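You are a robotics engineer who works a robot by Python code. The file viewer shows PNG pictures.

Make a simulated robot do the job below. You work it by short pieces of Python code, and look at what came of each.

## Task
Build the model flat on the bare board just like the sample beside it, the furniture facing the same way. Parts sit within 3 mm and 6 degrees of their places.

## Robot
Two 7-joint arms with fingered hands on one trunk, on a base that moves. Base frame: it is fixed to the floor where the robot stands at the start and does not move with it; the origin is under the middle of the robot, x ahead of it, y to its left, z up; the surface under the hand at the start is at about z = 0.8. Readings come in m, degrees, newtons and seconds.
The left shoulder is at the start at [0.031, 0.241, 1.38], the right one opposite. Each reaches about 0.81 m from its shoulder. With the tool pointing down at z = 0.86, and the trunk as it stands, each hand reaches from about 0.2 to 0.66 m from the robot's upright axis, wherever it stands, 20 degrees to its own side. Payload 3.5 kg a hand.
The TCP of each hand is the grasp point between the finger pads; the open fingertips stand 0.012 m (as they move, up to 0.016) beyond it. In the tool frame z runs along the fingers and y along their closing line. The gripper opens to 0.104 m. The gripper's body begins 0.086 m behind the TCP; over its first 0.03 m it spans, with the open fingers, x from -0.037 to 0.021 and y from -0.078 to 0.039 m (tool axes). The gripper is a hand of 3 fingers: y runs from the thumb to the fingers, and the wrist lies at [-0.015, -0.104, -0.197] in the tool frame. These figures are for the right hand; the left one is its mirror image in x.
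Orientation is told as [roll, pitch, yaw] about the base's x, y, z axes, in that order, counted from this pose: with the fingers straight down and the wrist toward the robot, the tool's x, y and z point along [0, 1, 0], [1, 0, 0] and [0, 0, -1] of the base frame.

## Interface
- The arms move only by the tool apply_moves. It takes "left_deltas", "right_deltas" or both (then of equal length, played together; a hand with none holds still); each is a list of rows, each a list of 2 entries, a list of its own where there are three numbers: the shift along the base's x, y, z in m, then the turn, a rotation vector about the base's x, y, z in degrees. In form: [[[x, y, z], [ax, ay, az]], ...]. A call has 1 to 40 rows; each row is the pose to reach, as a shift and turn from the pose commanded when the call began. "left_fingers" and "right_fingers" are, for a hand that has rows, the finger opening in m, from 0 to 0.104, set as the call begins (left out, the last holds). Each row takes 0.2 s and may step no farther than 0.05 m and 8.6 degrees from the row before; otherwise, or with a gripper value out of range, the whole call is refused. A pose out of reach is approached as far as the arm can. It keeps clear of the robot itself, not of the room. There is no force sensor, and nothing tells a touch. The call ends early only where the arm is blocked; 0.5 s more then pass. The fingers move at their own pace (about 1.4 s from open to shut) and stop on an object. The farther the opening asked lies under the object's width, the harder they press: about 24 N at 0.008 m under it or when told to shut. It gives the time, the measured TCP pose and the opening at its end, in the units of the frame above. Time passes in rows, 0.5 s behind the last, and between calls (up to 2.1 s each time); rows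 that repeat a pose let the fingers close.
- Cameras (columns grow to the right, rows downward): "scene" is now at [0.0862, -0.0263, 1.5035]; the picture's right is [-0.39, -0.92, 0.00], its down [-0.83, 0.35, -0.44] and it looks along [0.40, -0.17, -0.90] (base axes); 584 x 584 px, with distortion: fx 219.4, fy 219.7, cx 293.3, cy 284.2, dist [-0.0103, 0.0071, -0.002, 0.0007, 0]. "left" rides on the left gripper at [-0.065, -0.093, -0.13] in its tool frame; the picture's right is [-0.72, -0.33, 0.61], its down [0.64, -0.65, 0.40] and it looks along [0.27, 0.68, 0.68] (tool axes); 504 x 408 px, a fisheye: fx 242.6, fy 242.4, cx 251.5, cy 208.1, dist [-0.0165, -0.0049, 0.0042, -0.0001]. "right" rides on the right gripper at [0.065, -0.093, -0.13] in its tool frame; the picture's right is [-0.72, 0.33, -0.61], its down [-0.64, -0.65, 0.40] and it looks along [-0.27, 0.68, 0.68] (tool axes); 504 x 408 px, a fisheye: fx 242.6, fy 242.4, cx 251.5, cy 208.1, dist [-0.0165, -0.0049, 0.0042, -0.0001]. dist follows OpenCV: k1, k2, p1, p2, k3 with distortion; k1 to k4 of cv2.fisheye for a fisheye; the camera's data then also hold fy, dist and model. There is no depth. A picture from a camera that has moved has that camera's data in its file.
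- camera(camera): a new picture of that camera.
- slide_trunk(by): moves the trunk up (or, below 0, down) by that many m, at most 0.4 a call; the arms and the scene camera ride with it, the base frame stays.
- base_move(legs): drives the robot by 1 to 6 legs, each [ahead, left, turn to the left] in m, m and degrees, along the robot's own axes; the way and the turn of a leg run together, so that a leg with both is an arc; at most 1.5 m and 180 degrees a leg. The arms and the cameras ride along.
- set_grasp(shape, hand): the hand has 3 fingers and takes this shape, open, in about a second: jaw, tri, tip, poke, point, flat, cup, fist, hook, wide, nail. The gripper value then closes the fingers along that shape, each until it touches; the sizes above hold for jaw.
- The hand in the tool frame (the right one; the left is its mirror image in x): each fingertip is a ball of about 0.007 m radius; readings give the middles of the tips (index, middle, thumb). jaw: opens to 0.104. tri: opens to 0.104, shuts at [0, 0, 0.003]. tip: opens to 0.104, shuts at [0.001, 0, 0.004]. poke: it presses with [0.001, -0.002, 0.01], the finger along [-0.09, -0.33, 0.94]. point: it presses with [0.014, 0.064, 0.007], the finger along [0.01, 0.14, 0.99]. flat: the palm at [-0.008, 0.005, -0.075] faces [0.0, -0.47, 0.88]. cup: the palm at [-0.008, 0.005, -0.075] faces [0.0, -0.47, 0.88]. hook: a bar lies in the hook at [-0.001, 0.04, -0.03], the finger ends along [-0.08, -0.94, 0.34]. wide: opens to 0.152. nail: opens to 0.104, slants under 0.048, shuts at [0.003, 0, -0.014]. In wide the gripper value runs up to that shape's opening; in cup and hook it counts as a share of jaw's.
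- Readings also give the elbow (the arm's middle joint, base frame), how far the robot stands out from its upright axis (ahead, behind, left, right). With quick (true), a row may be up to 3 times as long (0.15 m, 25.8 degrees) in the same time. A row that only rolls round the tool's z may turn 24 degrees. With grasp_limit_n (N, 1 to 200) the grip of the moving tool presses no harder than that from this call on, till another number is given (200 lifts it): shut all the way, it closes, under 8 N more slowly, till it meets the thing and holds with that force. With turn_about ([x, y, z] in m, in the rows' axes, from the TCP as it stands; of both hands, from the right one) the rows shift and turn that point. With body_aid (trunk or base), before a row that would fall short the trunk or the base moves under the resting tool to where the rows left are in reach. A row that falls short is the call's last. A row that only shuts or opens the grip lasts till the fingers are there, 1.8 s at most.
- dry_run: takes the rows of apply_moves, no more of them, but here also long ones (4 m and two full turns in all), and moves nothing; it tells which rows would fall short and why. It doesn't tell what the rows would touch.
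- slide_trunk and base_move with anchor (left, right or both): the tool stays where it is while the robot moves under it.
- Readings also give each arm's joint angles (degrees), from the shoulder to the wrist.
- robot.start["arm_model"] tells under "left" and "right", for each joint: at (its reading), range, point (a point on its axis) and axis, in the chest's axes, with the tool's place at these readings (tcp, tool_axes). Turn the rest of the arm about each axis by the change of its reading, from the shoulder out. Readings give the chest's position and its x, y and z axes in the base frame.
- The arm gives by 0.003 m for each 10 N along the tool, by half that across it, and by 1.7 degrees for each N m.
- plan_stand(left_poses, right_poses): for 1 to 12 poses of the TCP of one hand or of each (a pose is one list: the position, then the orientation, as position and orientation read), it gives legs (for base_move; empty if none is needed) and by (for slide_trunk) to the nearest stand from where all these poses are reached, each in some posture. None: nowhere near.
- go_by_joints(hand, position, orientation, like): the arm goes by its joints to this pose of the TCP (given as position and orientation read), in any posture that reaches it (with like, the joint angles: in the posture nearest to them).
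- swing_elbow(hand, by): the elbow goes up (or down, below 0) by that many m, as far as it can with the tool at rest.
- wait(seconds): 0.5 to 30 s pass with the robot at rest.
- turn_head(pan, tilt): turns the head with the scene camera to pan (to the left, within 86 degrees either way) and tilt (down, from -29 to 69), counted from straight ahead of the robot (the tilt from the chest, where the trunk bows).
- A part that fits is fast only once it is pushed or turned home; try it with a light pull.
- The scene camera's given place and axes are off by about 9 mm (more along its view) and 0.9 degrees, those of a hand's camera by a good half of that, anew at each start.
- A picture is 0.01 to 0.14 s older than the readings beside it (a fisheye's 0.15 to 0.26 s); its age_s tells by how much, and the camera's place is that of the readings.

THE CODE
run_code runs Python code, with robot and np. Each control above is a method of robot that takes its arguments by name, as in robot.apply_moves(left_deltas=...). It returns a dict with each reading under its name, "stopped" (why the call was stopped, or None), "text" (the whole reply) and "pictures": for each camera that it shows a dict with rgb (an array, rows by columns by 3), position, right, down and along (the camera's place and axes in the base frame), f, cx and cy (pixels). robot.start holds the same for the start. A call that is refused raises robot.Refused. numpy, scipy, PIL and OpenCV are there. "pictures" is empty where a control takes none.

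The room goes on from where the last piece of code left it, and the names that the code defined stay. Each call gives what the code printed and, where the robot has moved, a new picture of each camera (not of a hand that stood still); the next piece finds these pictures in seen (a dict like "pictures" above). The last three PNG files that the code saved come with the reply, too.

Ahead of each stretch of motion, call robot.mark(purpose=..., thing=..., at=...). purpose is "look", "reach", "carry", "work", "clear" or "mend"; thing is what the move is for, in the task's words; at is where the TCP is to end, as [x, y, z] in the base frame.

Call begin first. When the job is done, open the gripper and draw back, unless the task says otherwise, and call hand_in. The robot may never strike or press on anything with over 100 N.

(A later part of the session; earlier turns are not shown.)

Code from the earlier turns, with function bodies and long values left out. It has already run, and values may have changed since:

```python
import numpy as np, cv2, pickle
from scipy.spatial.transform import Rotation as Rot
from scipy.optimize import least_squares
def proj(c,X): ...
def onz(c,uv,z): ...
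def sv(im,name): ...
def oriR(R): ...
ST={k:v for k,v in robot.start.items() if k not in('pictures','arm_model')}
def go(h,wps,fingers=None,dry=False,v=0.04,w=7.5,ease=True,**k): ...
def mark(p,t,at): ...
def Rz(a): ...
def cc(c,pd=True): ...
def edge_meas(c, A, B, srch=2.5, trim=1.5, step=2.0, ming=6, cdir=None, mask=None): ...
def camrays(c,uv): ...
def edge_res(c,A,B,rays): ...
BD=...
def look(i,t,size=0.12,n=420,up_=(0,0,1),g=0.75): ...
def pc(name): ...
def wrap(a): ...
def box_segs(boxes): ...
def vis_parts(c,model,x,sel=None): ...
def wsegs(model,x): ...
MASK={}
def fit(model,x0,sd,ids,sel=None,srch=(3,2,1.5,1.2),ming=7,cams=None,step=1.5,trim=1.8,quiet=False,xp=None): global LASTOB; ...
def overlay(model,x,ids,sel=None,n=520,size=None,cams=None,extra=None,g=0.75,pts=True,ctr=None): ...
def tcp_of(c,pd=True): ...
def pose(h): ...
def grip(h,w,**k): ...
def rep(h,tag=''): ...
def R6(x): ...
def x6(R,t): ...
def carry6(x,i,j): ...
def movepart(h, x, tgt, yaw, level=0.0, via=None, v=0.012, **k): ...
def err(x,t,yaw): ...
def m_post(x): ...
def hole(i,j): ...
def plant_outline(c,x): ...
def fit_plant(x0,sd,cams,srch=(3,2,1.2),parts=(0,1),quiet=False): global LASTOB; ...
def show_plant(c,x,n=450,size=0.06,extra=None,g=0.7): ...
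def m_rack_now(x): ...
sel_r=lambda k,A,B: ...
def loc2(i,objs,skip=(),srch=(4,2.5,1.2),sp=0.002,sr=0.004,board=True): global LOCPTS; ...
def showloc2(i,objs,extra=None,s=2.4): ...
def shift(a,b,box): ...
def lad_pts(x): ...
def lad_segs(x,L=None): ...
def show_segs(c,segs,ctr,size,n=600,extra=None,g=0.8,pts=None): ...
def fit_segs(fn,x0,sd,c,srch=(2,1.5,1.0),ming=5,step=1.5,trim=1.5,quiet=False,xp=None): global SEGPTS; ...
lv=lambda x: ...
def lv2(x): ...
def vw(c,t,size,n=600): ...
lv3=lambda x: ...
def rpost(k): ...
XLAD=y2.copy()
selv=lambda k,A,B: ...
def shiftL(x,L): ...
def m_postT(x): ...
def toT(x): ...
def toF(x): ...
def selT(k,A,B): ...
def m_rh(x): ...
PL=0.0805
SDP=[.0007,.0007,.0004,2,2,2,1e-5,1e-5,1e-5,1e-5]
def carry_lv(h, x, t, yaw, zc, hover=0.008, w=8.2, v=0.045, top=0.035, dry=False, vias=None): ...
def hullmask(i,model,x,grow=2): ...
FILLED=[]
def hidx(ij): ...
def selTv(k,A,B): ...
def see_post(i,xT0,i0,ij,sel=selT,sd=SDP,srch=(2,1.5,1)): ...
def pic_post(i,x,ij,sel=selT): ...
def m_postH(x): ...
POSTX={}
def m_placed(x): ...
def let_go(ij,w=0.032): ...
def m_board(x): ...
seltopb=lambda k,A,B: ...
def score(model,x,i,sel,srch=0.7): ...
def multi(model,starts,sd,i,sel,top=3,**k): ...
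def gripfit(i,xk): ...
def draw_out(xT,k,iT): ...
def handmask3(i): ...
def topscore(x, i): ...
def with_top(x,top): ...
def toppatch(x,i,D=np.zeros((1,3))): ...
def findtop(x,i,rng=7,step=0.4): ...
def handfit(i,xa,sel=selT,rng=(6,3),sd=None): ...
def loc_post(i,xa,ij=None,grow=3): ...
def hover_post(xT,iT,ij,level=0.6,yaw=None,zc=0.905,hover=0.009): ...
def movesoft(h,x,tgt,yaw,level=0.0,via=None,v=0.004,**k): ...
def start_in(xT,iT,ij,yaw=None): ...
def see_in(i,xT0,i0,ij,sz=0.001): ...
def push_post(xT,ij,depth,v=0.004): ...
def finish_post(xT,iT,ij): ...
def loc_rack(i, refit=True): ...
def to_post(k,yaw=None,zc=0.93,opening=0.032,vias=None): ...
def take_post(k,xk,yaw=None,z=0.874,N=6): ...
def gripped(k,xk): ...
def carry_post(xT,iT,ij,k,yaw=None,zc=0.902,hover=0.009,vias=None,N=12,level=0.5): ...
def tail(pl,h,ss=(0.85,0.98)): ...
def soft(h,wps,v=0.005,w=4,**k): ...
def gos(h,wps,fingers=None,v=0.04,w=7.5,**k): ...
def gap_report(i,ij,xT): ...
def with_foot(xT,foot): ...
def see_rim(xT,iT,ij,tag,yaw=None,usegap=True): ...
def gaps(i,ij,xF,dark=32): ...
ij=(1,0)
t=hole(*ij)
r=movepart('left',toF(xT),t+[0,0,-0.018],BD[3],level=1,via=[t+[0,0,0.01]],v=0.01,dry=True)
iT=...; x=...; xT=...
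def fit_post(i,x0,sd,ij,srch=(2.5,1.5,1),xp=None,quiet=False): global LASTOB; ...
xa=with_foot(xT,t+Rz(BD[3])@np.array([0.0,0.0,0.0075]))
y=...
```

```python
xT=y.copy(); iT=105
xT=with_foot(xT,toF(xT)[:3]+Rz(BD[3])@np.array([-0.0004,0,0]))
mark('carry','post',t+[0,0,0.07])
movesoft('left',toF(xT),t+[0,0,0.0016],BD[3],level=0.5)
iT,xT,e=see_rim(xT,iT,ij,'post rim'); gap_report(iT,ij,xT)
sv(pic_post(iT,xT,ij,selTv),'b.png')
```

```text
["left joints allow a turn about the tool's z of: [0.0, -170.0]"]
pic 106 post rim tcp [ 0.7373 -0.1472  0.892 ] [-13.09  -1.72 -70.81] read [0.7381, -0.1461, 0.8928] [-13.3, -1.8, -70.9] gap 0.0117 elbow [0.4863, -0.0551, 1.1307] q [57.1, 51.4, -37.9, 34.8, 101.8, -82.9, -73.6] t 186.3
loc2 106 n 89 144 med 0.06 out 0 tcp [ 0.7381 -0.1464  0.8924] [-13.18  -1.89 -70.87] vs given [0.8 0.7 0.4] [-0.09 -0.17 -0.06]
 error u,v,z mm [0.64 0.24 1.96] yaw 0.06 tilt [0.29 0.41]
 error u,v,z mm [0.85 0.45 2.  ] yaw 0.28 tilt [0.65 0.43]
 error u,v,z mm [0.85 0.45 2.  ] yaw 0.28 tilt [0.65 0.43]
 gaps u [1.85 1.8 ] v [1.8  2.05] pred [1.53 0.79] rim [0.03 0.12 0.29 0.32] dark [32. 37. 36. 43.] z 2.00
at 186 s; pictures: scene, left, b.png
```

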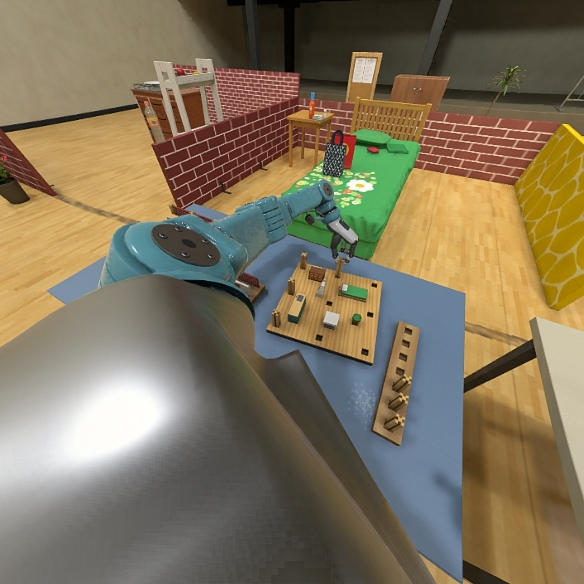

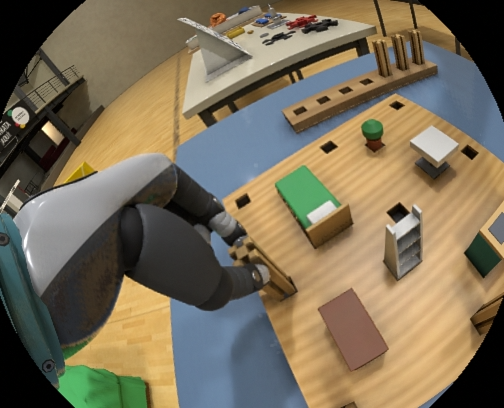

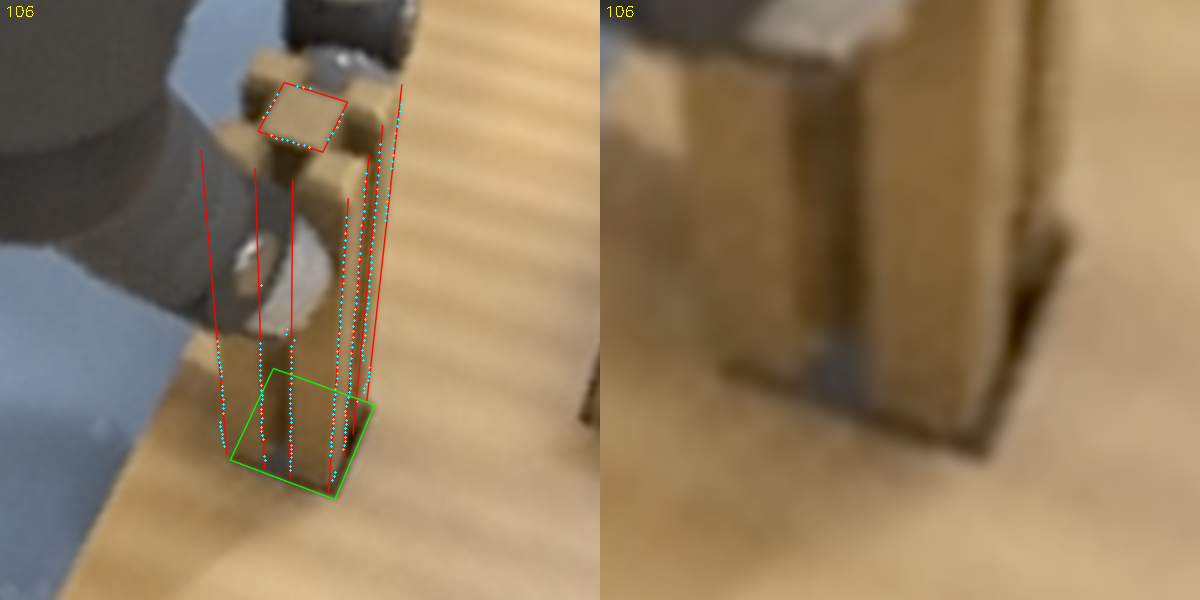

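```python
xT=with_foot(xT,t+Rz(BD[3])@np.array([0.0008,0.0002,0.002]))
iT,xT,e=start_in(xT,iT,ij); print(findtop(xT,iT,4))
sv(pic_post(iT,xT,ij,selTv),'b.png')
```

```text
["left joints allow a turn about the tool's z of: [0.0, -170.0]"]
pic 107 post started tcp [ 0.7364 -0.1459  0.8857] [-13.23  -1.81 -70.9 ] read [0.7376, -0.1471, 0.8867] [-13.2, -1.8, -70.9] gap 0.0117 elbow [0.4872, -0.0586, 1.1291] q [56.8, 50.9, -37.8, 33.8, 101.7, -82.5, -74.5] t 187.5
loc2 107 n 89 146 med 0.06 out 1 tcp [ 0.7369 -0.1468  0.8873] [-13.14  -1.89 -70.89] vs given [ 0.5 -0.9  1.6] [ 0.08 -0.08  0.01]
 error u,v,z mm [-0.43  0.27 -3.07] yaw 0.27 tilt [0.48 0.37]
 error u,v,z mm [-0.22  0.45 -3.06] yaw 0.18 tilt [0.64 0.24]
 error u,v,z mm [-0.22  0.45 -3.06] yaw 0.18 tilt [0.64 0.24]
(array([0.0004, 0.0004, 0.    ]), np.float64(0.9040530562796203))
at 188 s; pictures: scene, left, b.png
```

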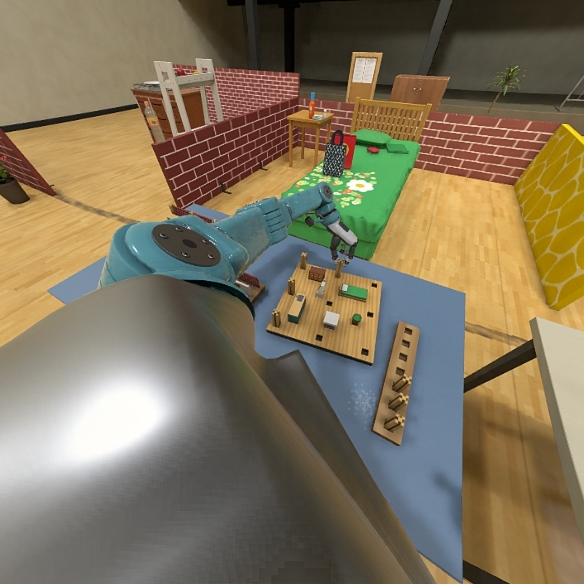

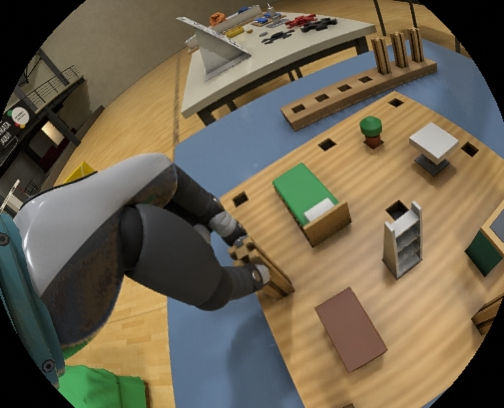

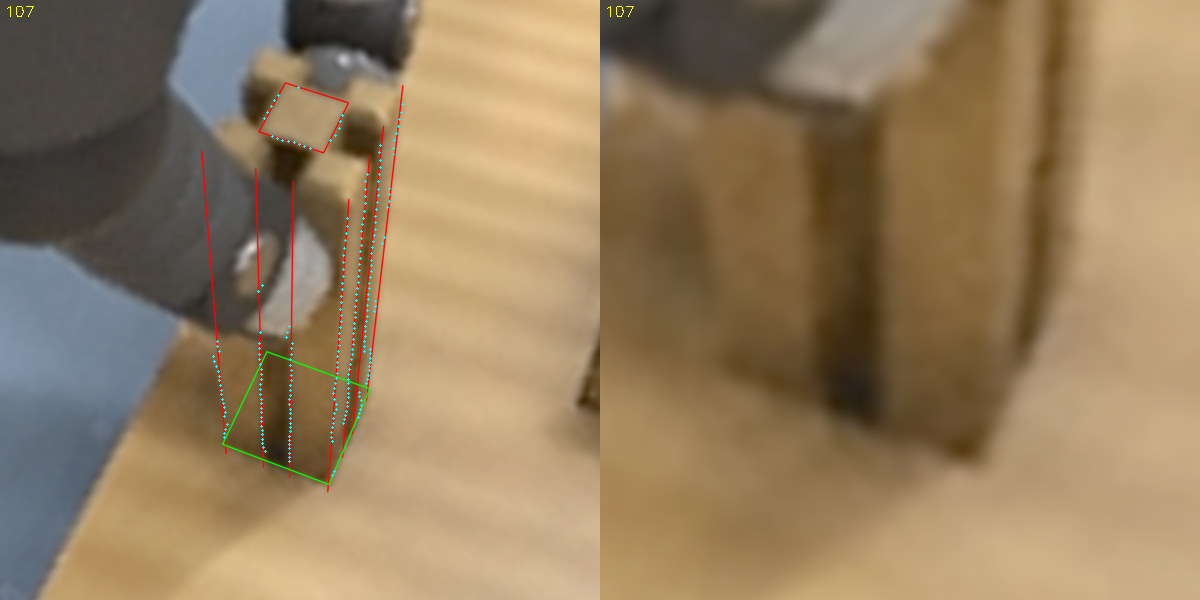

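```python
def let_go(ij,w=0.032):
    mark('clear','post',pose('left')[0]+[0,0,0.04]); grip('left',w)
    i=rep('left','post free'); x0=np.r_[hole(*ij)+[0,0,0.0648],BD[3],0,0,0.018,0.0046,PL,0.008]
    x=see_in(i,x0,None,ij); POSTX[ij]=x0; FILLED.append(ij); return i,x
ok,iT,xT=finish_post(xT,iT,ij); print(ok)
if ok:
    i,xk=to_post(2); sv(np.hstack(overlay(m_post,xk,[i],sel=selv,n=500,size=0.1)),'b.png')
```

```text
push [  0.1   0.3 -14.7]
["left joints allow a turn about the tool's z of: [0.0, -170.0]"]
pic 108 post home tcp [ 0.7375 -0.1487  0.8733] [-13.09  -1.91 -70.81] read [0.738, -0.1465, 0.8752] [-13.2, -1.8, -70.9] gap 0.0098 elbow [0.4901, -0.0676, 1.1267] q [57.6, 48.9, -37.8, 29.3, 101.1, -82.3, -77.5] t 189.2
loc2 108 n 87 142 med 0.07 out 0 tcp [ 0.7372 -0.1467  0.8741] [-13.08  -1.93 -70.88] vs given [-0.3  2.   0.8] [ 0.01 -0.02 -0.07]
 error u,v,z mm [  0.15   0.43 -16.28] yaw 0.00 tilt [0.62 0.16]
 error u,v,z mm [ -0.86   2.25 -15.55] yaw 0.40 tilt [1.71 1.26]
 top above board 64.9
["left joints allow a turn about the tool's z of: [0.0, -170.0]"]
pic 109 post free tcp [ 0.7373 -0.1471  0.8723] [-13.12  -1.76 -70.88] read [0.7374, -0.1466, 0.873] [-13.2, -1.7, -71.0] gap 0.0334 elbow [0.4885, -0.0681, 1.1245] q [57.4, 48.8, -37.9, 29.3, 101.1, -82.2, -77.5] t 190.2
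loc2 109 n 88 136 med 0.07 out 0 tcp [ 0.7365 -0.1467  0.8723] [-13.15  -1.82 -70.87] vs given [-0.8  0.4  0. ] [-0.03 -0.06  0.  ]
 error u,v,z mm [  0.    0.  -15.7] yaw 0.00 tilt [0. 0.]
 error u,v,z mm [ -0.06  -0.08 -15.07] yaw 0.54 tilt [0.07 0.06]
 top above board 65.4
True
DRY: every row is in reach
["left joints allow a turn about the tool's z of: [190.0, -90.0]"]
pic 110 over post 2 tcp [ 0.5014 -0.461   0.9037] [ -0.14   0.19 -79.81] read [0.5009, -0.4612, 0.9039] [-0.2, 0.1, -79.8] gap 0.034 elbow [0.4536, -0.0806, 1.0582] q [42.6, 42.5, -55.0, 120.3, 51.2, -65.7, 6.6] t 193.3
loc2 110 n 30 25 med 0.08 out 6 tcp [ 0.501  -0.4607  0.9043] [ -0.18   0.17 -79.8 ] vs given [-0.5  0.3  0.6] [-0.05 -0.01  0.01]
 rack moved [-0.06  0.07] -0.03
 post 2 off [-0.03  0.04 -0.  ] yaw,tilt [10.92 -0.02 -0.08]
at 193 s; pictures: scene, left, a.png, b.png
```

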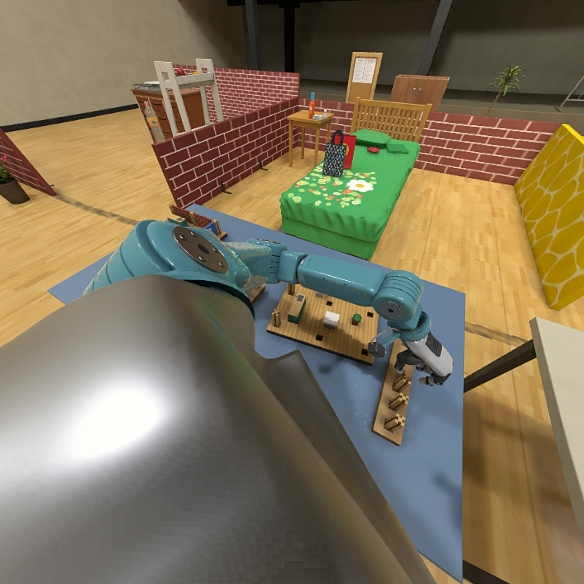

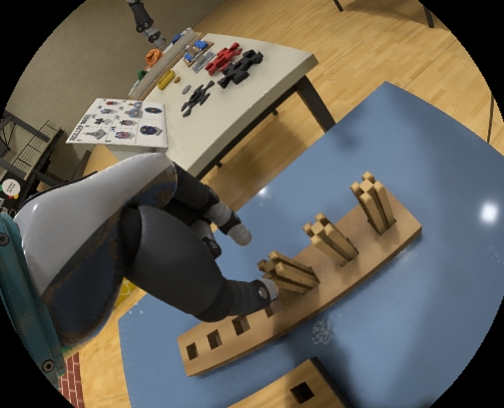

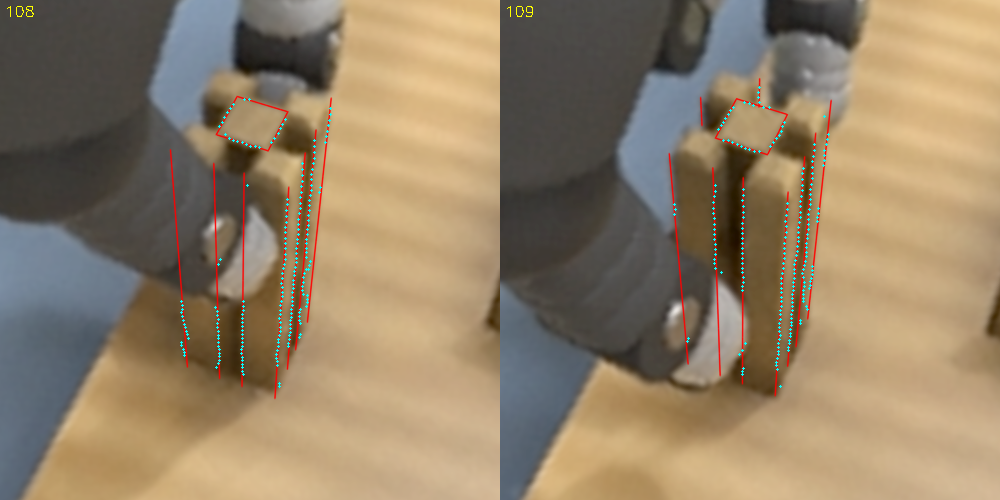

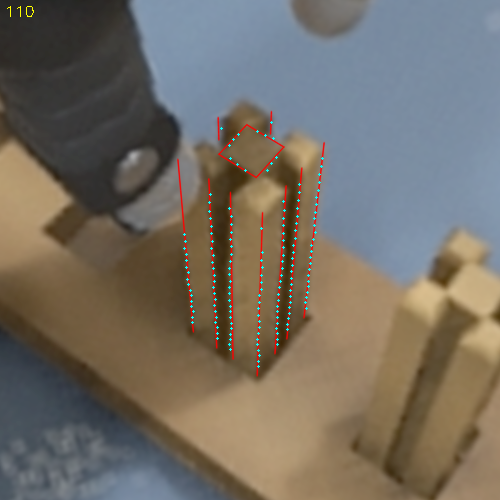

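```python
def carry_post(xT,iT,ij,k,yaw=None,zc=0.902,hover=0.009,vias=None,N=13,level=0.5):
    t=hole(*ij); yaw=BD[3] if yaw is None else yaw; p_,R_=pose('left'); g=xT[:3]-R6(xT)[:,2]*0.014
    xT=xT.copy(); hy=oriR(R_)[2]+90; xT[3]=hy+0.4*wrap(xT[3]-hy)
    R=R6(np.r_[xT[:4],xT[4:6]*level]); x=toF(np.r_[x6(R,g+R[:,2]*0.014),xT[6:]])
    D=Rz(yaw-x[3])@Rot.from_rotvec([-x[4],-x[5],0],degrees=True).as_matrix(); f=lambda q:np.array(q)+D@(p_-x[:3])
    d=(t-x[:3])*[1,1,0]; u=d/np.linalg.norm(d); dz=zc-x[2]; e=(rpost(k)-g)*[1,1,0]*0.3
    wp=[(p_+e+[0,0,0.018],None,0.009),(p_+[0,0,dz-0.02],None,0.035),(p_+[0,0,dz]+u*0.035,None)]+(vias or [])+[(f(t*[1,1,0]+[0,0,zc]-u*0.03),D@R_),(f(t*[1,1,0]+[0,0,zc-0.014]),None),(f(t+[0,0,0.035]),None,0.035),(f(t+[0,0,hover]),None,0.018)]
    r=go('left',wp+[(f(t-[0,0,0.018]),None)],dry=True,w=8.2,v=0.045)
    if not r['text'].startswith('every'): print(r['text'][:700]); return None
    mark('carry','post',f(t+[0,0,hover])); gos('left',wp,w=8.2,v=0.045,grasp_limit_n=N)
    i=rep('left','post over hole'); loc_post(i,carry6(xT,iT,i),None,6); x=handfit(i,carry6(xT,iT,i),rng=(5,14),sel=selTv)
    loc_post(i,x,None,2); x=fit_post(i,x,SDP,ij); err(toF(x),t,yaw); return i,x
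k=2; ij=(0,0); t=hole(*ij)
res=take_post(k,xk,N=13,z=0.8755)
if res:
    iT,xT=res; sv(overlay(m_postT,xT,[iT],sel=selTv,n=500,size=0.1)[0],'a.png')
    if np.abs(xT[4:6]).max()<4:
        res=carry_post(xT,iT,ij,k,hover=0.011)
        if res: iT,xT=res; sv(pic_post(iT,xT,ij),'b.png')
```

```text
["left joints allow a turn about the tool's z of: [190.0, -100.0]"]
pic 111 around post tcp [ 0.5    -0.4592  0.8743] [ -0.06  -0.02 -79.49] read [0.4986, -0.4579, 0.8751] [0.0, 0.1, -79.6] gap 0.0265 elbow [0.445, -0.0814, 1.0489] q [39.2, 42.2, -56.3, 117.9, 47.8, -61.5, 5.4] t 194.8
loc2 111 n 22 288 med 0.09 out 16 tcp [ 0.4986 -0.4592  0.8736] [ -0.05  -0.17 -79.48] vs given [-1.3  0.1 -0.7] [ 0.   -0.15  0.02]
 post off the pinch [0.57 0.97 0.  ] [[-0.0003, 0.021, 0.004], [0.0088, -0.0036, -0.0477], [0.0, -0.0217, 0.0026]]
["left joints allow a turn about the tool's z of: [190.0, -100.0]"]
pic 112 post gripped tcp [ 0.5    -0.4593  0.8744] [ -0.03  -0.04 -79.48] read [0.4988, -0.458, 0.8753] [0.0, 0.1, -79.6] gap 0.011 elbow [0.445, -0.0814, 1.0489] q [39.2, 42.3, -56.3, 117.9, 47.8, -61.5, 5.4] t 196.1
loc2 112 n 22 260 med 0.08 out 12 tcp [ 0.4988 -0.4592  0.8738] [ -0.01  -0.16 -79.45] vs given [-1.2  0.  -0.6] [ 0.02 -0.13  0.04]
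 gripped: ncc 0.87 [-0.0008  0.0005  0.0001] yaw,tilt [12.13 -1.62  0.43] in tool [-0.1 -1.7  2.4] [[-0.0009, 0.0113, 0.0044], [0.0098, -0.0037, -0.0521], [0.0004, -0.0131, 0.0025]]
DRY: every row is in reach
["left joints allow a turn about the tool's z of: [160.0, -10.0]"]
pic 113 post over hole tcp [ 0.6152 -0.1909  0.9013] [  0.42   0.96 -71.47] read [0.6148, -0.191, 0.903] [0.5, 0.9, -71.5] gap 0.0075 elbow [0.3894, 0.0689, 1.2039] q [23.8, 84.9, -40.7, 105.6, 103.3, -39.4, -42.4] t 199.5
loc2 113 n 73 140 med 0.06 out 0 tcp [ 0.6142 -0.1921  0.9027] [  0.3    0.83 -71.53] vs given [-1.  -1.3  1.3] [-0.12 -0.13 -0.06]
 scores [241, 241, 240, 239]
 top shift [ 1.  -1.8  0. ] ncc 0.87 yaw,tilt [19.64  2.64 -0.38] top in tool [  0.6  -0.1 -11.5] axis [-0.9  1.5]
loc2 113 n 89 139 med 0.06 out 0 tcp [ 0.6143 -0.1921  0.9027] [  0.29   0.84 -71.54] vs given [-0.9 -1.3  1.4] [-0.14 -0.11 -0.07]
 fit_post n 373 bottom 12 top 24 top in tool [  0.6   0.  -11.4] axis [-0.9  1.7]
 error u,v,z mm [ 1.01  1.38 12.89] yaw 0.45 tilt [ 2.76 -0.31]
at 200 s; pictures: scene, left, a.png, b.png
```

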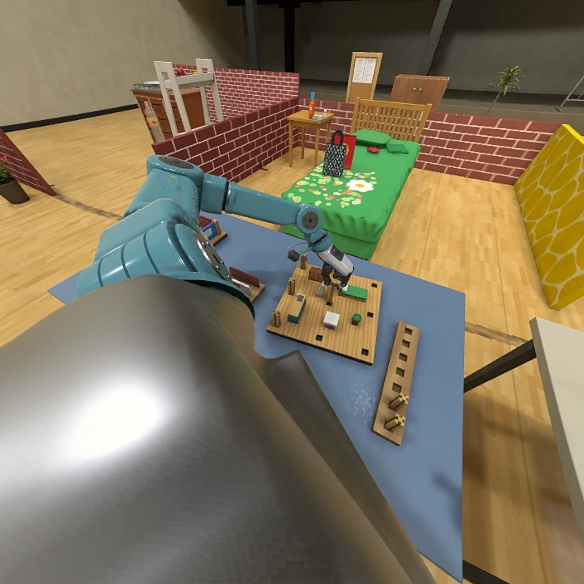

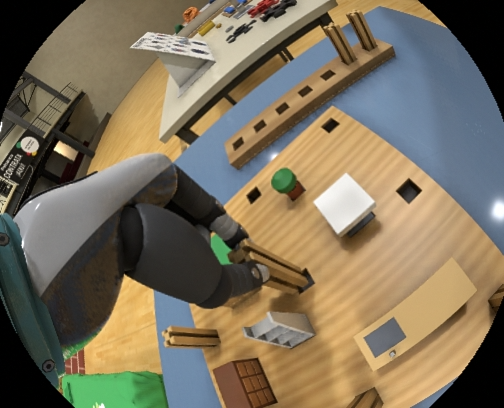

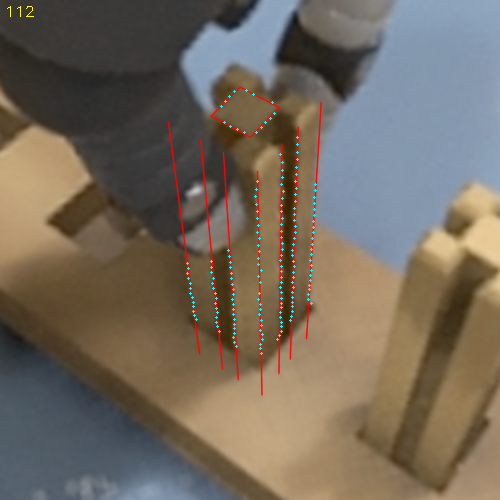

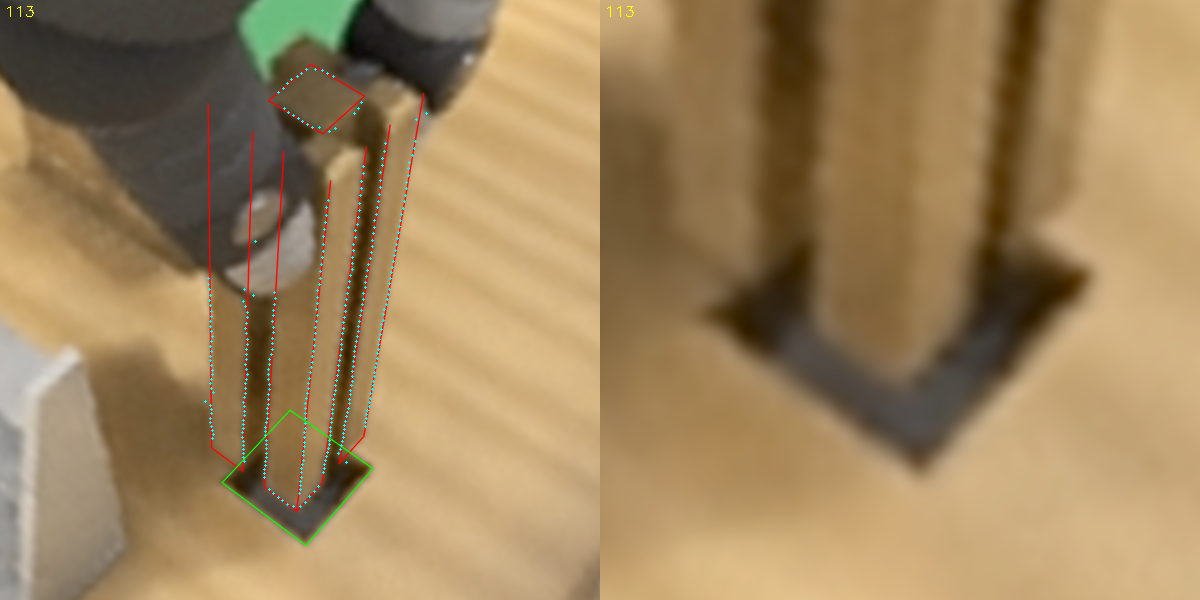

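```python
def rim_and_start(xT,iT,ij,z=0.0026,level=0.8):
    t=hole(*ij); mark('carry','post',t+[0,0,0.07])
    movesoft('left',toF(xT),t+[0,0,z],BD[3],level=level)
    iT,xT,e=see_rim(xT,iT,ij,'post rim'); ims=[pic_post(iT,xT,ij,selTv)]
    for n in range(2):
        if np.abs(e[:2]).max()>0.00095 or e[2]>0.0035 or abs(wrap(xT[3]-BD[3]))>1.3:
            movesoft('left',toF(xT),t+[0,0,0.0013],BD[3],level=0); iT,xT,e=see_rim(xT,iT,ij,'post rim again'); ims=[pic_post(iT,xT,ij,selTv)]
    if np.abs(e[:2]).max()<=0.00095 and e[2]>0.0002:
        iT,xT,e=start_in(xT,iT,ij); print(findtop(xT,iT,4)); ims.append(pic_post(iT,xT,ij,selTv))
    sv(np.vstack(ims),'b.png'); return iT,xT,e
yl=fit_segs(lv2,XLAD,[.001,.001,.002,2,1,1]+[1e-5]*8,cc(113),srch=(1.5,1.2,1),ming=3); err(yl,pc('shelf'),BD[3]+90)
iT,xT,e=rim_and_start(xT,iT,ij)
```

```text
fit [  0.6285  -0.1428   0.818  108.175    1.1214   0.841 ] sd [0.0004 0.0001 0.0007 0.2652 0.1435 0.2234] n [12 10 22 11  5 28 13  1  8 10 10 13] med 0.16
 error u,v,z mm [ 0.34 -0.05 -2.74] yaw -0.92 tilt [1.12 0.84]
["left joints allow a turn about the tool's z of: [150.0, -10.0]"]
pic 114 post rim tcp [ 0.6145 -0.1896  0.8919] [ -0.42  -1.03 -71.98] read [0.6146, -0.1897, 0.8917] [-0.3, -0.9, -72.0] gap 0.0084 elbow [0.3886, 0.0692, 1.196] q [22.1, 84.1, -40.9, 103.2, 108.5, -37.7, -48.7] t 200.6
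loc2 114 n 71 137 med 0.06 out 0 tcp [ 0.6146 -0.1902  0.8918] [ -0.47  -1.05 -71.99] vs given [ 0.1 -0.6 -0.2] [-0.04 -0.02 -0.01]
 error u,v,z mm [1.02 0.81 1.85] yaw -0.00 tilt [ 0.72 -0.2 ]
 error u,v,z mm [1.18 1.31 1.89] yaw -0.43 tilt [ 1.06 -0.07]
 error u,v,z mm [1.18 1.31 1.89] yaw -0.43 tilt [ 1.06 -0.07]
["left joints allow a turn about the tool's z of: [150.0, -10.0]"]
pic 115 post rim again tcp [ 0.6144 -0.1926  0.8902] [ -0.2   -1.51 -71.48] read [0.6153, -0.1917, 0.8899] [-0.3, -1.4, -71.5] gap 0.0084 elbow [0.3886, 0.069, 1.1979] q [21.7, 84.3, -41.0, 103.6, 108.4, -36.5, -48.3] t 201.3
loc2 115 n 73 131 med 0.06 out 0 tcp [ 0.6142 -0.1921  0.8907] [ -0.34  -1.44 -71.51] vs given [-0.2  0.5  0.5] [-0.14  0.07 -0.03]
 error u,v,z mm [ 0.36 -0.89  0.8 ] yaw 0.05 tilt [ 0.72 -0.32]
 error u,v,z mm [ 0.24 -0.65  0.81] yaw 0.05 tilt [ 0.87 -0.17]
 error u,v,z mm [ 0.24 -0.65  0.81] yaw 0.05 tilt [ 0.87 -0.17]
["left joints allow a turn about the tool's z of: [150.0, -10.0]"]
pic 116 post started tcp [ 0.6138 -0.1929  0.8859] [ -0.37  -1.52 -71.42] read [0.6141, -0.1909, 0.8887] [-0.3, -1.4, -71.5] gap 0.0085 elbow [0.3921, 0.0694, 1.1971] q [21.5, 83.8, -41.2, 103.4, 108.0, -36.1, -48.4] t 202.5
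loc2 116 n 71 138 med 0.07 out 9 tcp [ 0.6137 -0.1924  0.8875] [ -0.33  -1.42 -71.51] vs given [-0.2  0.5  1.6] [ 0.04  0.1  -0.09]
 error u,v,z mm [-0.34 -0.64 -2.35] yaw 0.04 tilt [ 0.89 -0.17]
 error u,v,z mm [-0.04 -0.22 -2.34] yaw 0.27 tilt [ 1.28 -0.32]
 error u,v,z mm [-0.04 -0.22 -2.34] yaw 0.27 tilt [ 1.28 -0.32]
(array([-0., -0.,  0.]), np.float64(0.9224852072344816))
at 203 s; pictures: scene, left, b.png
```

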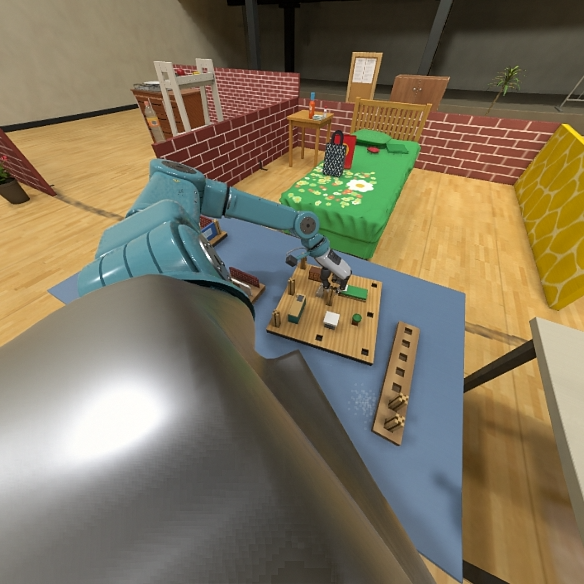

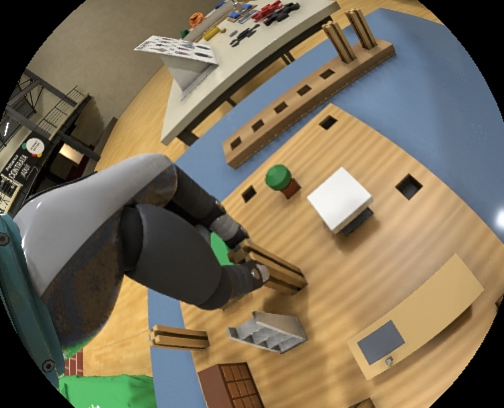

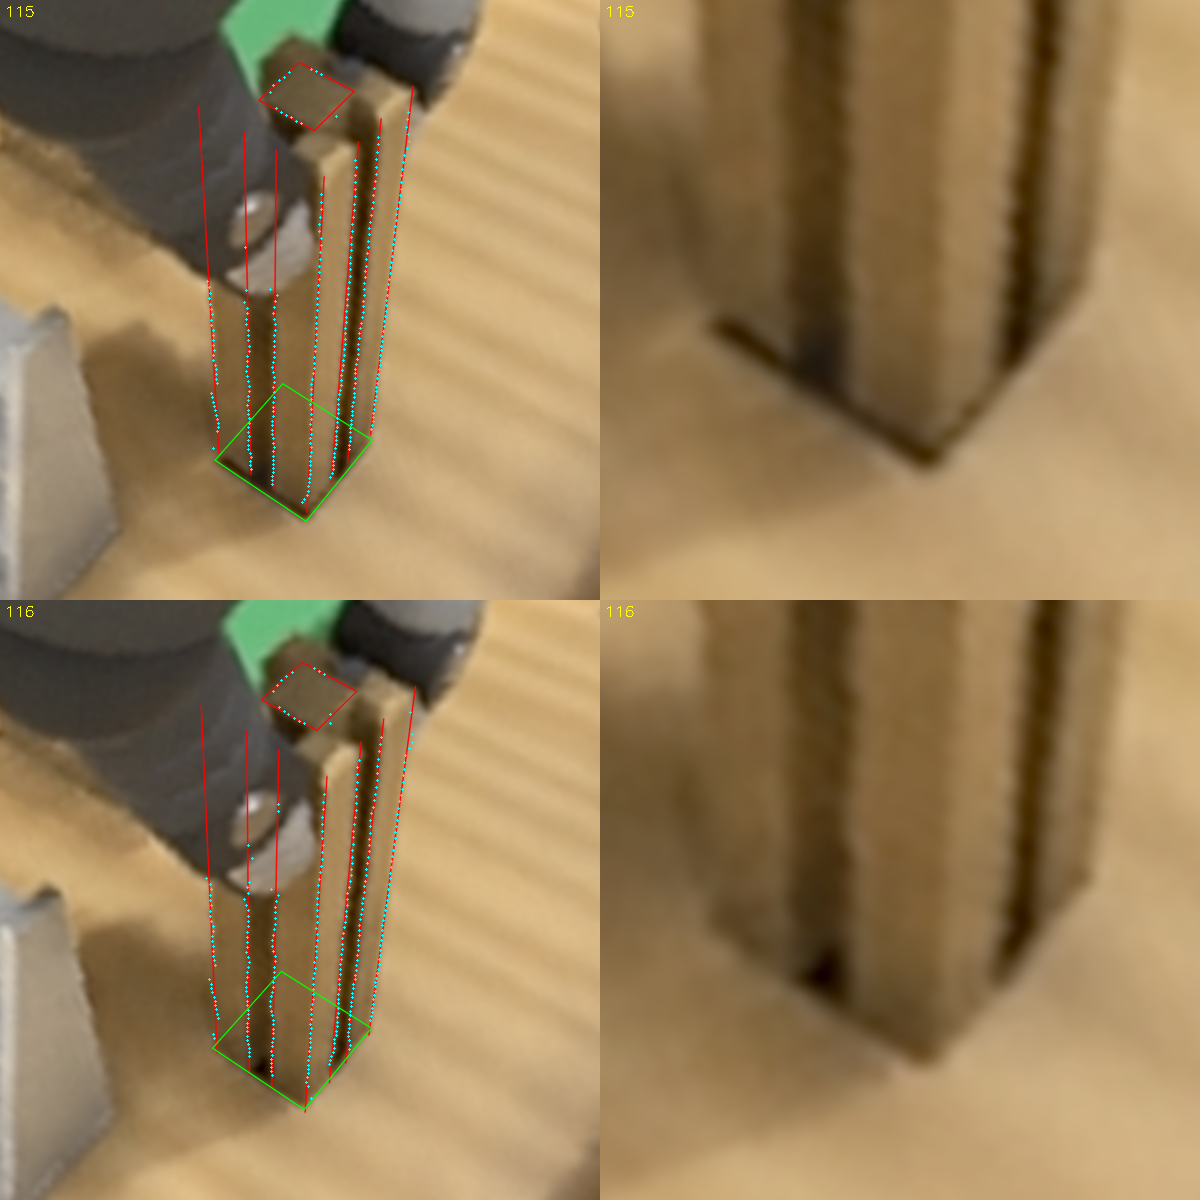

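```python
let_go.__defaults__=(0.029,)
ok,iT,xT=finish_post(xT,iT,ij); print(ok)
let_go.__defaults__=(0.032,)
if ok:
    res=to_post(1,opening=0.029)
    if res: i,xk=res; sv(np.hstack(overlay(m_post,xk,[i],sel=selv,n=500,size=0.1)),'b.png')
```

```text
push [  0.3   1.4 -15.4]
["left joints allow a turn about the tool's z of: [150.0, -10.0]"]
pic 117 post home tcp [ 0.6147 -0.1911  0.8741] [ -0.25  -1.66 -71.41] read [0.6154, -0.191, 0.8739] [-0.1, -1.6, -71.5] gap 0.0077 elbow [0.3915, 0.0657, 1.188] q [20.7, 82.3, -41.5, 101.5, 108.3, -35.5, -50.4] t 204.2
loc2 117 n 74 130 med 0.07 out 0 tcp [ 0.6147 -0.1908  0.8739] [ -0.22  -1.6  -71.48] vs given [-0.   0.3 -0.2] [ 0.03  0.05 -0.07]
 error u,v,z mm [  1.53   0.66 -15.99] yaw 0.00 tilt [ 1.15 -0.48]
 error u,v,z mm [  0.31   0.11 -15.49] yaw -0.19 tilt [0.38 0.44]
 top above board 65.0
["left joints allow a turn about the tool's z of: [150.0, -10.0]"]
pic 118 post free tcp [ 0.6159 -0.1918  0.8705] [ -0.28  -1.52 -71.4 ] read [0.6134, -0.1902, 0.8711] [-0.2, -1.4, -71.5] gap 0.032 elbow [0.3883, 0.0649, 1.1844] q [20.6, 82.0, -41.7, 101.3, 108.0, -35.5, -50.4] t 206.1
loc2 118 n 71 129 med 0.07 out 1 tcp [ 0.614  -0.1904  0.8708] [ -0.31  -1.45 -71.46] vs given [-1.8  1.4  0.3] [-0.02  0.06 -0.07]
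 error u,v,z mm [  0.    0.  -15.7] yaw 0.00 tilt [0. 0.]
 error u,v,z mm [  0.47  -0.16 -14.62] yaw 0.13 tilt [ 0.04 -0.15]
 top above board 65.9
True
DRY: every row is in reach
["left joints allow a turn about the tool's z of: [210.0, -70.0]"]
pic 119 over post 1 tcp [ 0.4565 -0.4668  0.9028] [ -0.23   0.04 -79.78] read [0.455, -0.4684, 0.9034] [-0.3, 0.0, -79.6] gap 0.03 elbow [0.4477, -0.0905, 1.0416] q [39.3, 40.2, -56.5, 127.3, 43.7, -69.6, 13.6] t 209.1
loc2 119 n 11 21 med 0.04 out 0 tcp [ 0.4565 -0.4678  0.9029] [ -0.25  -0.01 -79.77] vs given [ 0.  -0.9  0.1] [-0.01 -0.04  0.01]
 rack moved [0.26 0.16] -0.09
 post 1 off [ 0.06  0.01 -0.  ] yaw,tilt [10.88 -0.15 -0.3 ]
at 209 s; pictures: scene, left, a.png, b.png
```

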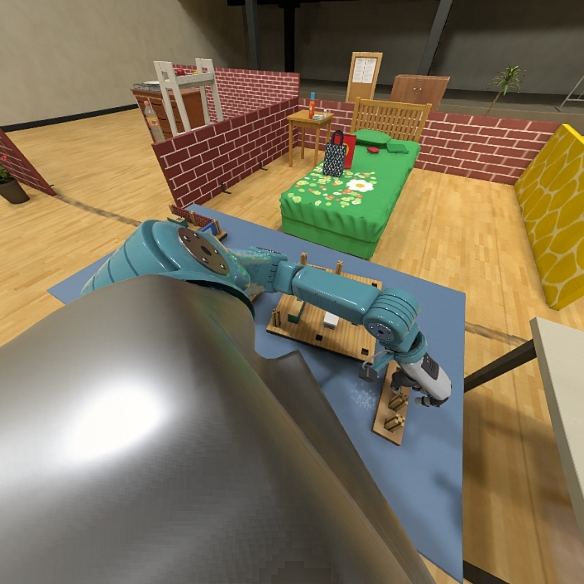

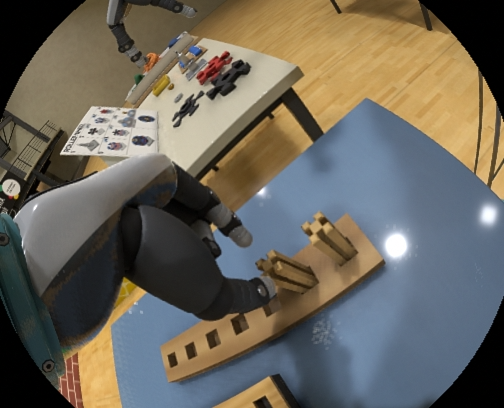

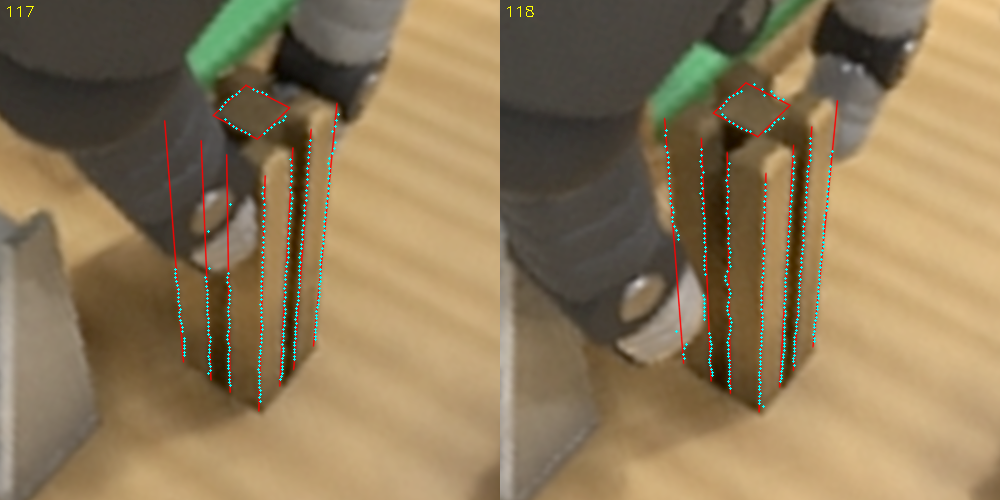

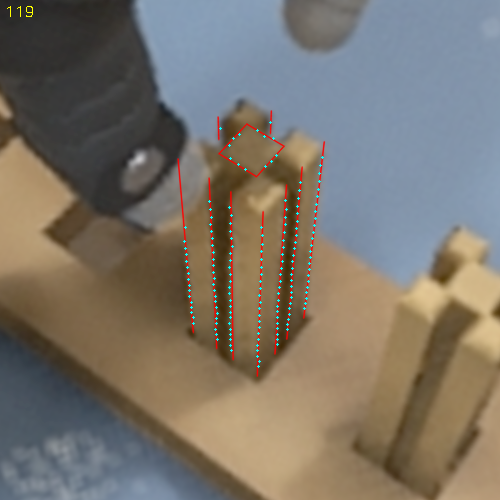

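```python
k=1; ij=(1,-1); t=hole(*ij)
res=take_post(k,xk,N=13,z=0.8755)
if res:
    iT,xT=res; sv(overlay(m_postT,xT,[iT],sel=selTv,n=500,size=0.1)[0],'a.png')
    if np.abs(xT[4:6]).max()<4:
        res=carry_post(xT,iT,ij,k,hover=0.010,zc=0.89)
        if res: iT,xT=res; sv(pic_post(iT,xT,ij),'b.png')
```

```text
["left joints allow a turn about the tool's z of: [210.0, -90.0]"]
pic 120 around post tcp [ 0.4554 -0.4688  0.8756] [  0.09   0.14 -79.69] read [0.4544, -0.4691, 0.8772] [0.2, 0.2, -79.7] gap 0.0275 elbow [0.4352, -0.0879, 1.0345] q [36.6, 39.6, -58.2, 124.5, 40.1, -66.3, 12.3] t 210.1
loc2 120 n 3 208 med 0.07 out 10 tcp [ 0.4551 -0.4684  0.8754] [  0.21  -0.02 -79.81] vs given [-0.3  0.4 -0.1] [ 0.12 -0.16 -0.12]
 post off the pinch [ 0.19 -0.55 -0.  ] [[0.0, 0.0194, 0.0035], [0.0096, -0.0047, -0.0466], [0.0003, -0.0209, 0.0021]]
["left joints allow a turn about the tool's z of: [210.0, -90.0]"]
pic 121 post gripped tcp [ 0.4553 -0.4687  0.8757] [  0.08   0.14 -79.67] read [0.4544, -0.469, 0.8772] [0.2, 0.3, -79.7] gap 0.0129 elbow [0.4352, -0.0879, 1.0345] q [36.6, 39.7, -58.2, 124.6, 40.1, -66.3, 12.3] t 211.6
loc2 121 n 3 187 med 0.07 out 12 tcp [ 0.4548 -0.4684  0.8753] [  0.23   0.04 -79.78] vs given [-0.5  0.3 -0.4] [ 0.15 -0.1  -0.11]
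 gripped: ncc 0.83 [-0.0004 -0.      0.0001] yaw,tilt [13.02  0.42  1.28] in tool [ 0.9 -0.3  3.8] [[-0.0007, 0.0096, 0.0032], [0.0085, -0.0042, -0.0526], [0.0002, -0.011, 0.0017]]
DRY: every row is in reach
["left joints allow a turn about the tool's z of: [20.0, -160.0]"]
pic 122 post over hole tcp [ 0.7801 -0.2703  0.9019] [  0.81  -0.13 -71.7 ] read [0.7791, -0.2711, 0.9025] [0.7, 0.0, -71.8] gap 0.0085 elbow [0.4933, -0.0846, 1.1133] q [56.4, 44.5, -38.1, 55.5, 85.2, -67.5, -55.7] t 215.2
loc2 122 n 52 119 med 0.04 out 0 tcp [ 0.7789 -0.2715  0.9032] [  0.75  -0.14 -71.78] vs given [-1.2 -1.2  1.3] [-0.06 -0.01 -0.08]
 scores [222, 221, 220, 220]
 top shift [-0.2 -1.4  0. ] ncc 0.87 yaw,tilt [20.63  1.03  0.12] top in tool [  0.6   0.7 -10. ] axis [0.5 1.2]
loc2 122 n 69 121 med 0.04 out 0 tcp [ 0.7789 -0.2714  0.9033] [  0.76  -0.17 -71.77] vs given [-1.3 -1.1  1.3] [-0.05 -0.04 -0.06]
 fit_post n 360 bottom 13 top 27 top in tool [  0.6   0.8 -10. ] axis [0.5 1.3]
 error u,v,z mm [-0.72  0.01 12.  ] yaw 1.42 tilt [1.12 0.08]
at 215 s; pictures: scene, left, a.png, b.png
```

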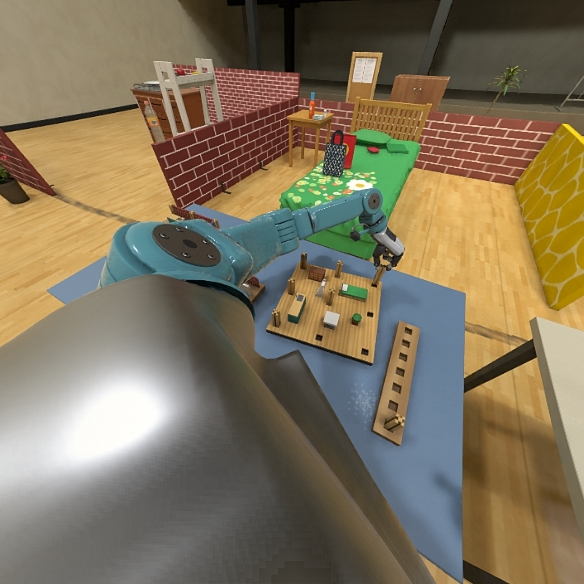

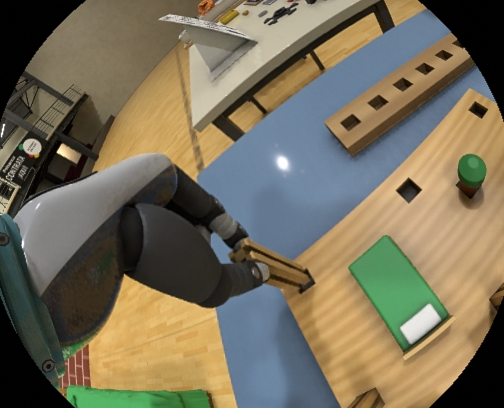

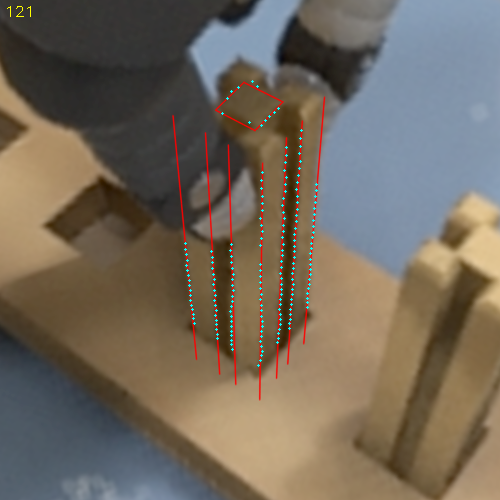

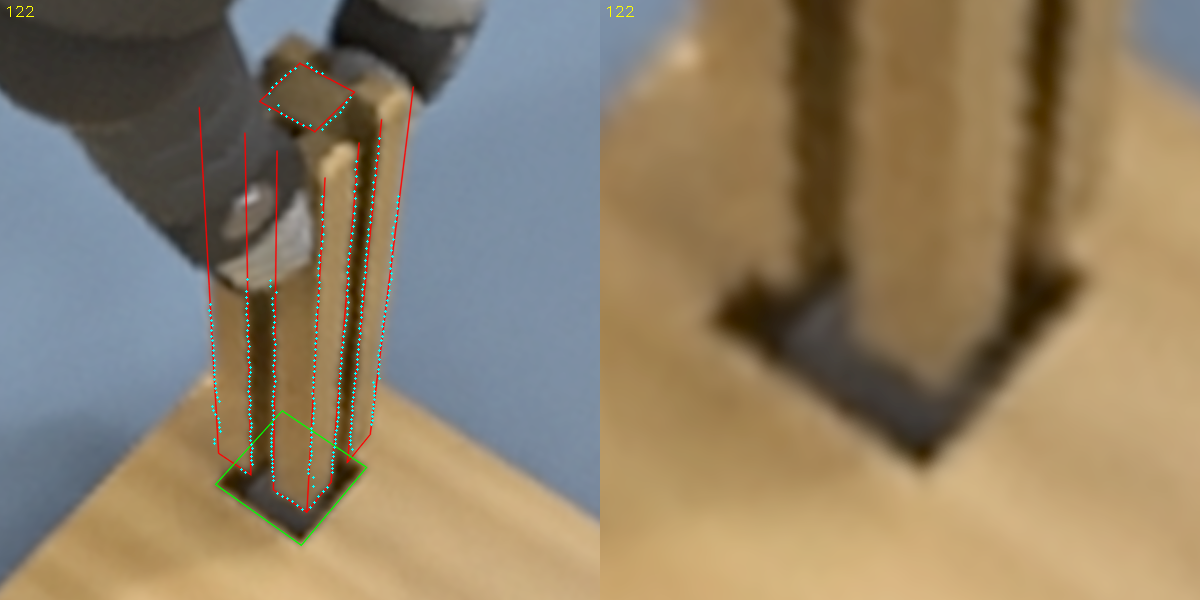

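```python
iT,xT,e=rim_and_start(xT,iT,ij,z=0.0028)
```

```text
["left joints allow a turn about the tool's z of: [20.0, -160.0]"]
pic 123 post rim tcp [ 0.7794 -0.2687  0.8949] [  0.55  -1.08 -72.99] read [0.7804, -0.2683, 0.8961] [0.8, -1.0, -73.1] gap 0.0095 elbow [0.4909, -0.0885, 1.1065] q [55.7, 43.8, -37.3, 53.2, 86.6, -67.2, -59.6] t 216.3
loc2 123 n 52 123 med 0.05 out 0 tcp [ 0.7789 -0.2694  0.8942] [  0.68  -1.08 -73.  ] vs given [-0.4 -0.8 -0.7] [ 0.13 -0.01 -0.01]
 error u,v,z mm [-0.14  0.71  2.9 ] yaw 0.18 tilt [ 0.23 -0.13]
 error u,v,z mm [-0.11  0.57  2.96] yaw 0.32 tilt [ 0.69 -0.04]
 error u,v,z mm [-0.11  0.57  2.96] yaw 0.32 tilt [ 0.69 -0.04]
["left joints allow a turn about the tool's z of: [10.0, -160.0]"]
pic 124 post started tcp [ 0.7792 -0.2706  0.8854] [  0.76  -1.09 -73.49] read [0.7798, -0.269, 0.8875] [0.7, -1.1, -73.5] gap 0.0095 elbow [0.4912, -0.0908, 1.1061] q [55.7, 42.9, -37.3, 51.4, 86.7, -67.0, -61.4] t 217.6
loc2 124 n 51 125 med 0.05 out 0 tcp [ 0.7791 -0.2702  0.887 ] [  0.69  -1.1  -73.52] vs given [-0.1  0.4  1.7] [-0.06 -0.01 -0.03]
 error u,v,z mm [-0.24 -0.21 -4.17] yaw -0.19 tilt [ 0.68 -0.07]
 error u,v,z mm [-0.   -0.06 -4.16] yaw -0.22 tilt [ 0.9  -0.16]
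 error u,v,z mm [-0.   -0.06 -4.16] yaw -0.22 tilt [ 0.9  -0.16]
(array([-0., -0.,  0.]), np.float64(0.9263857705841381))
at 218 s; pictures: scene, left, b.png
```

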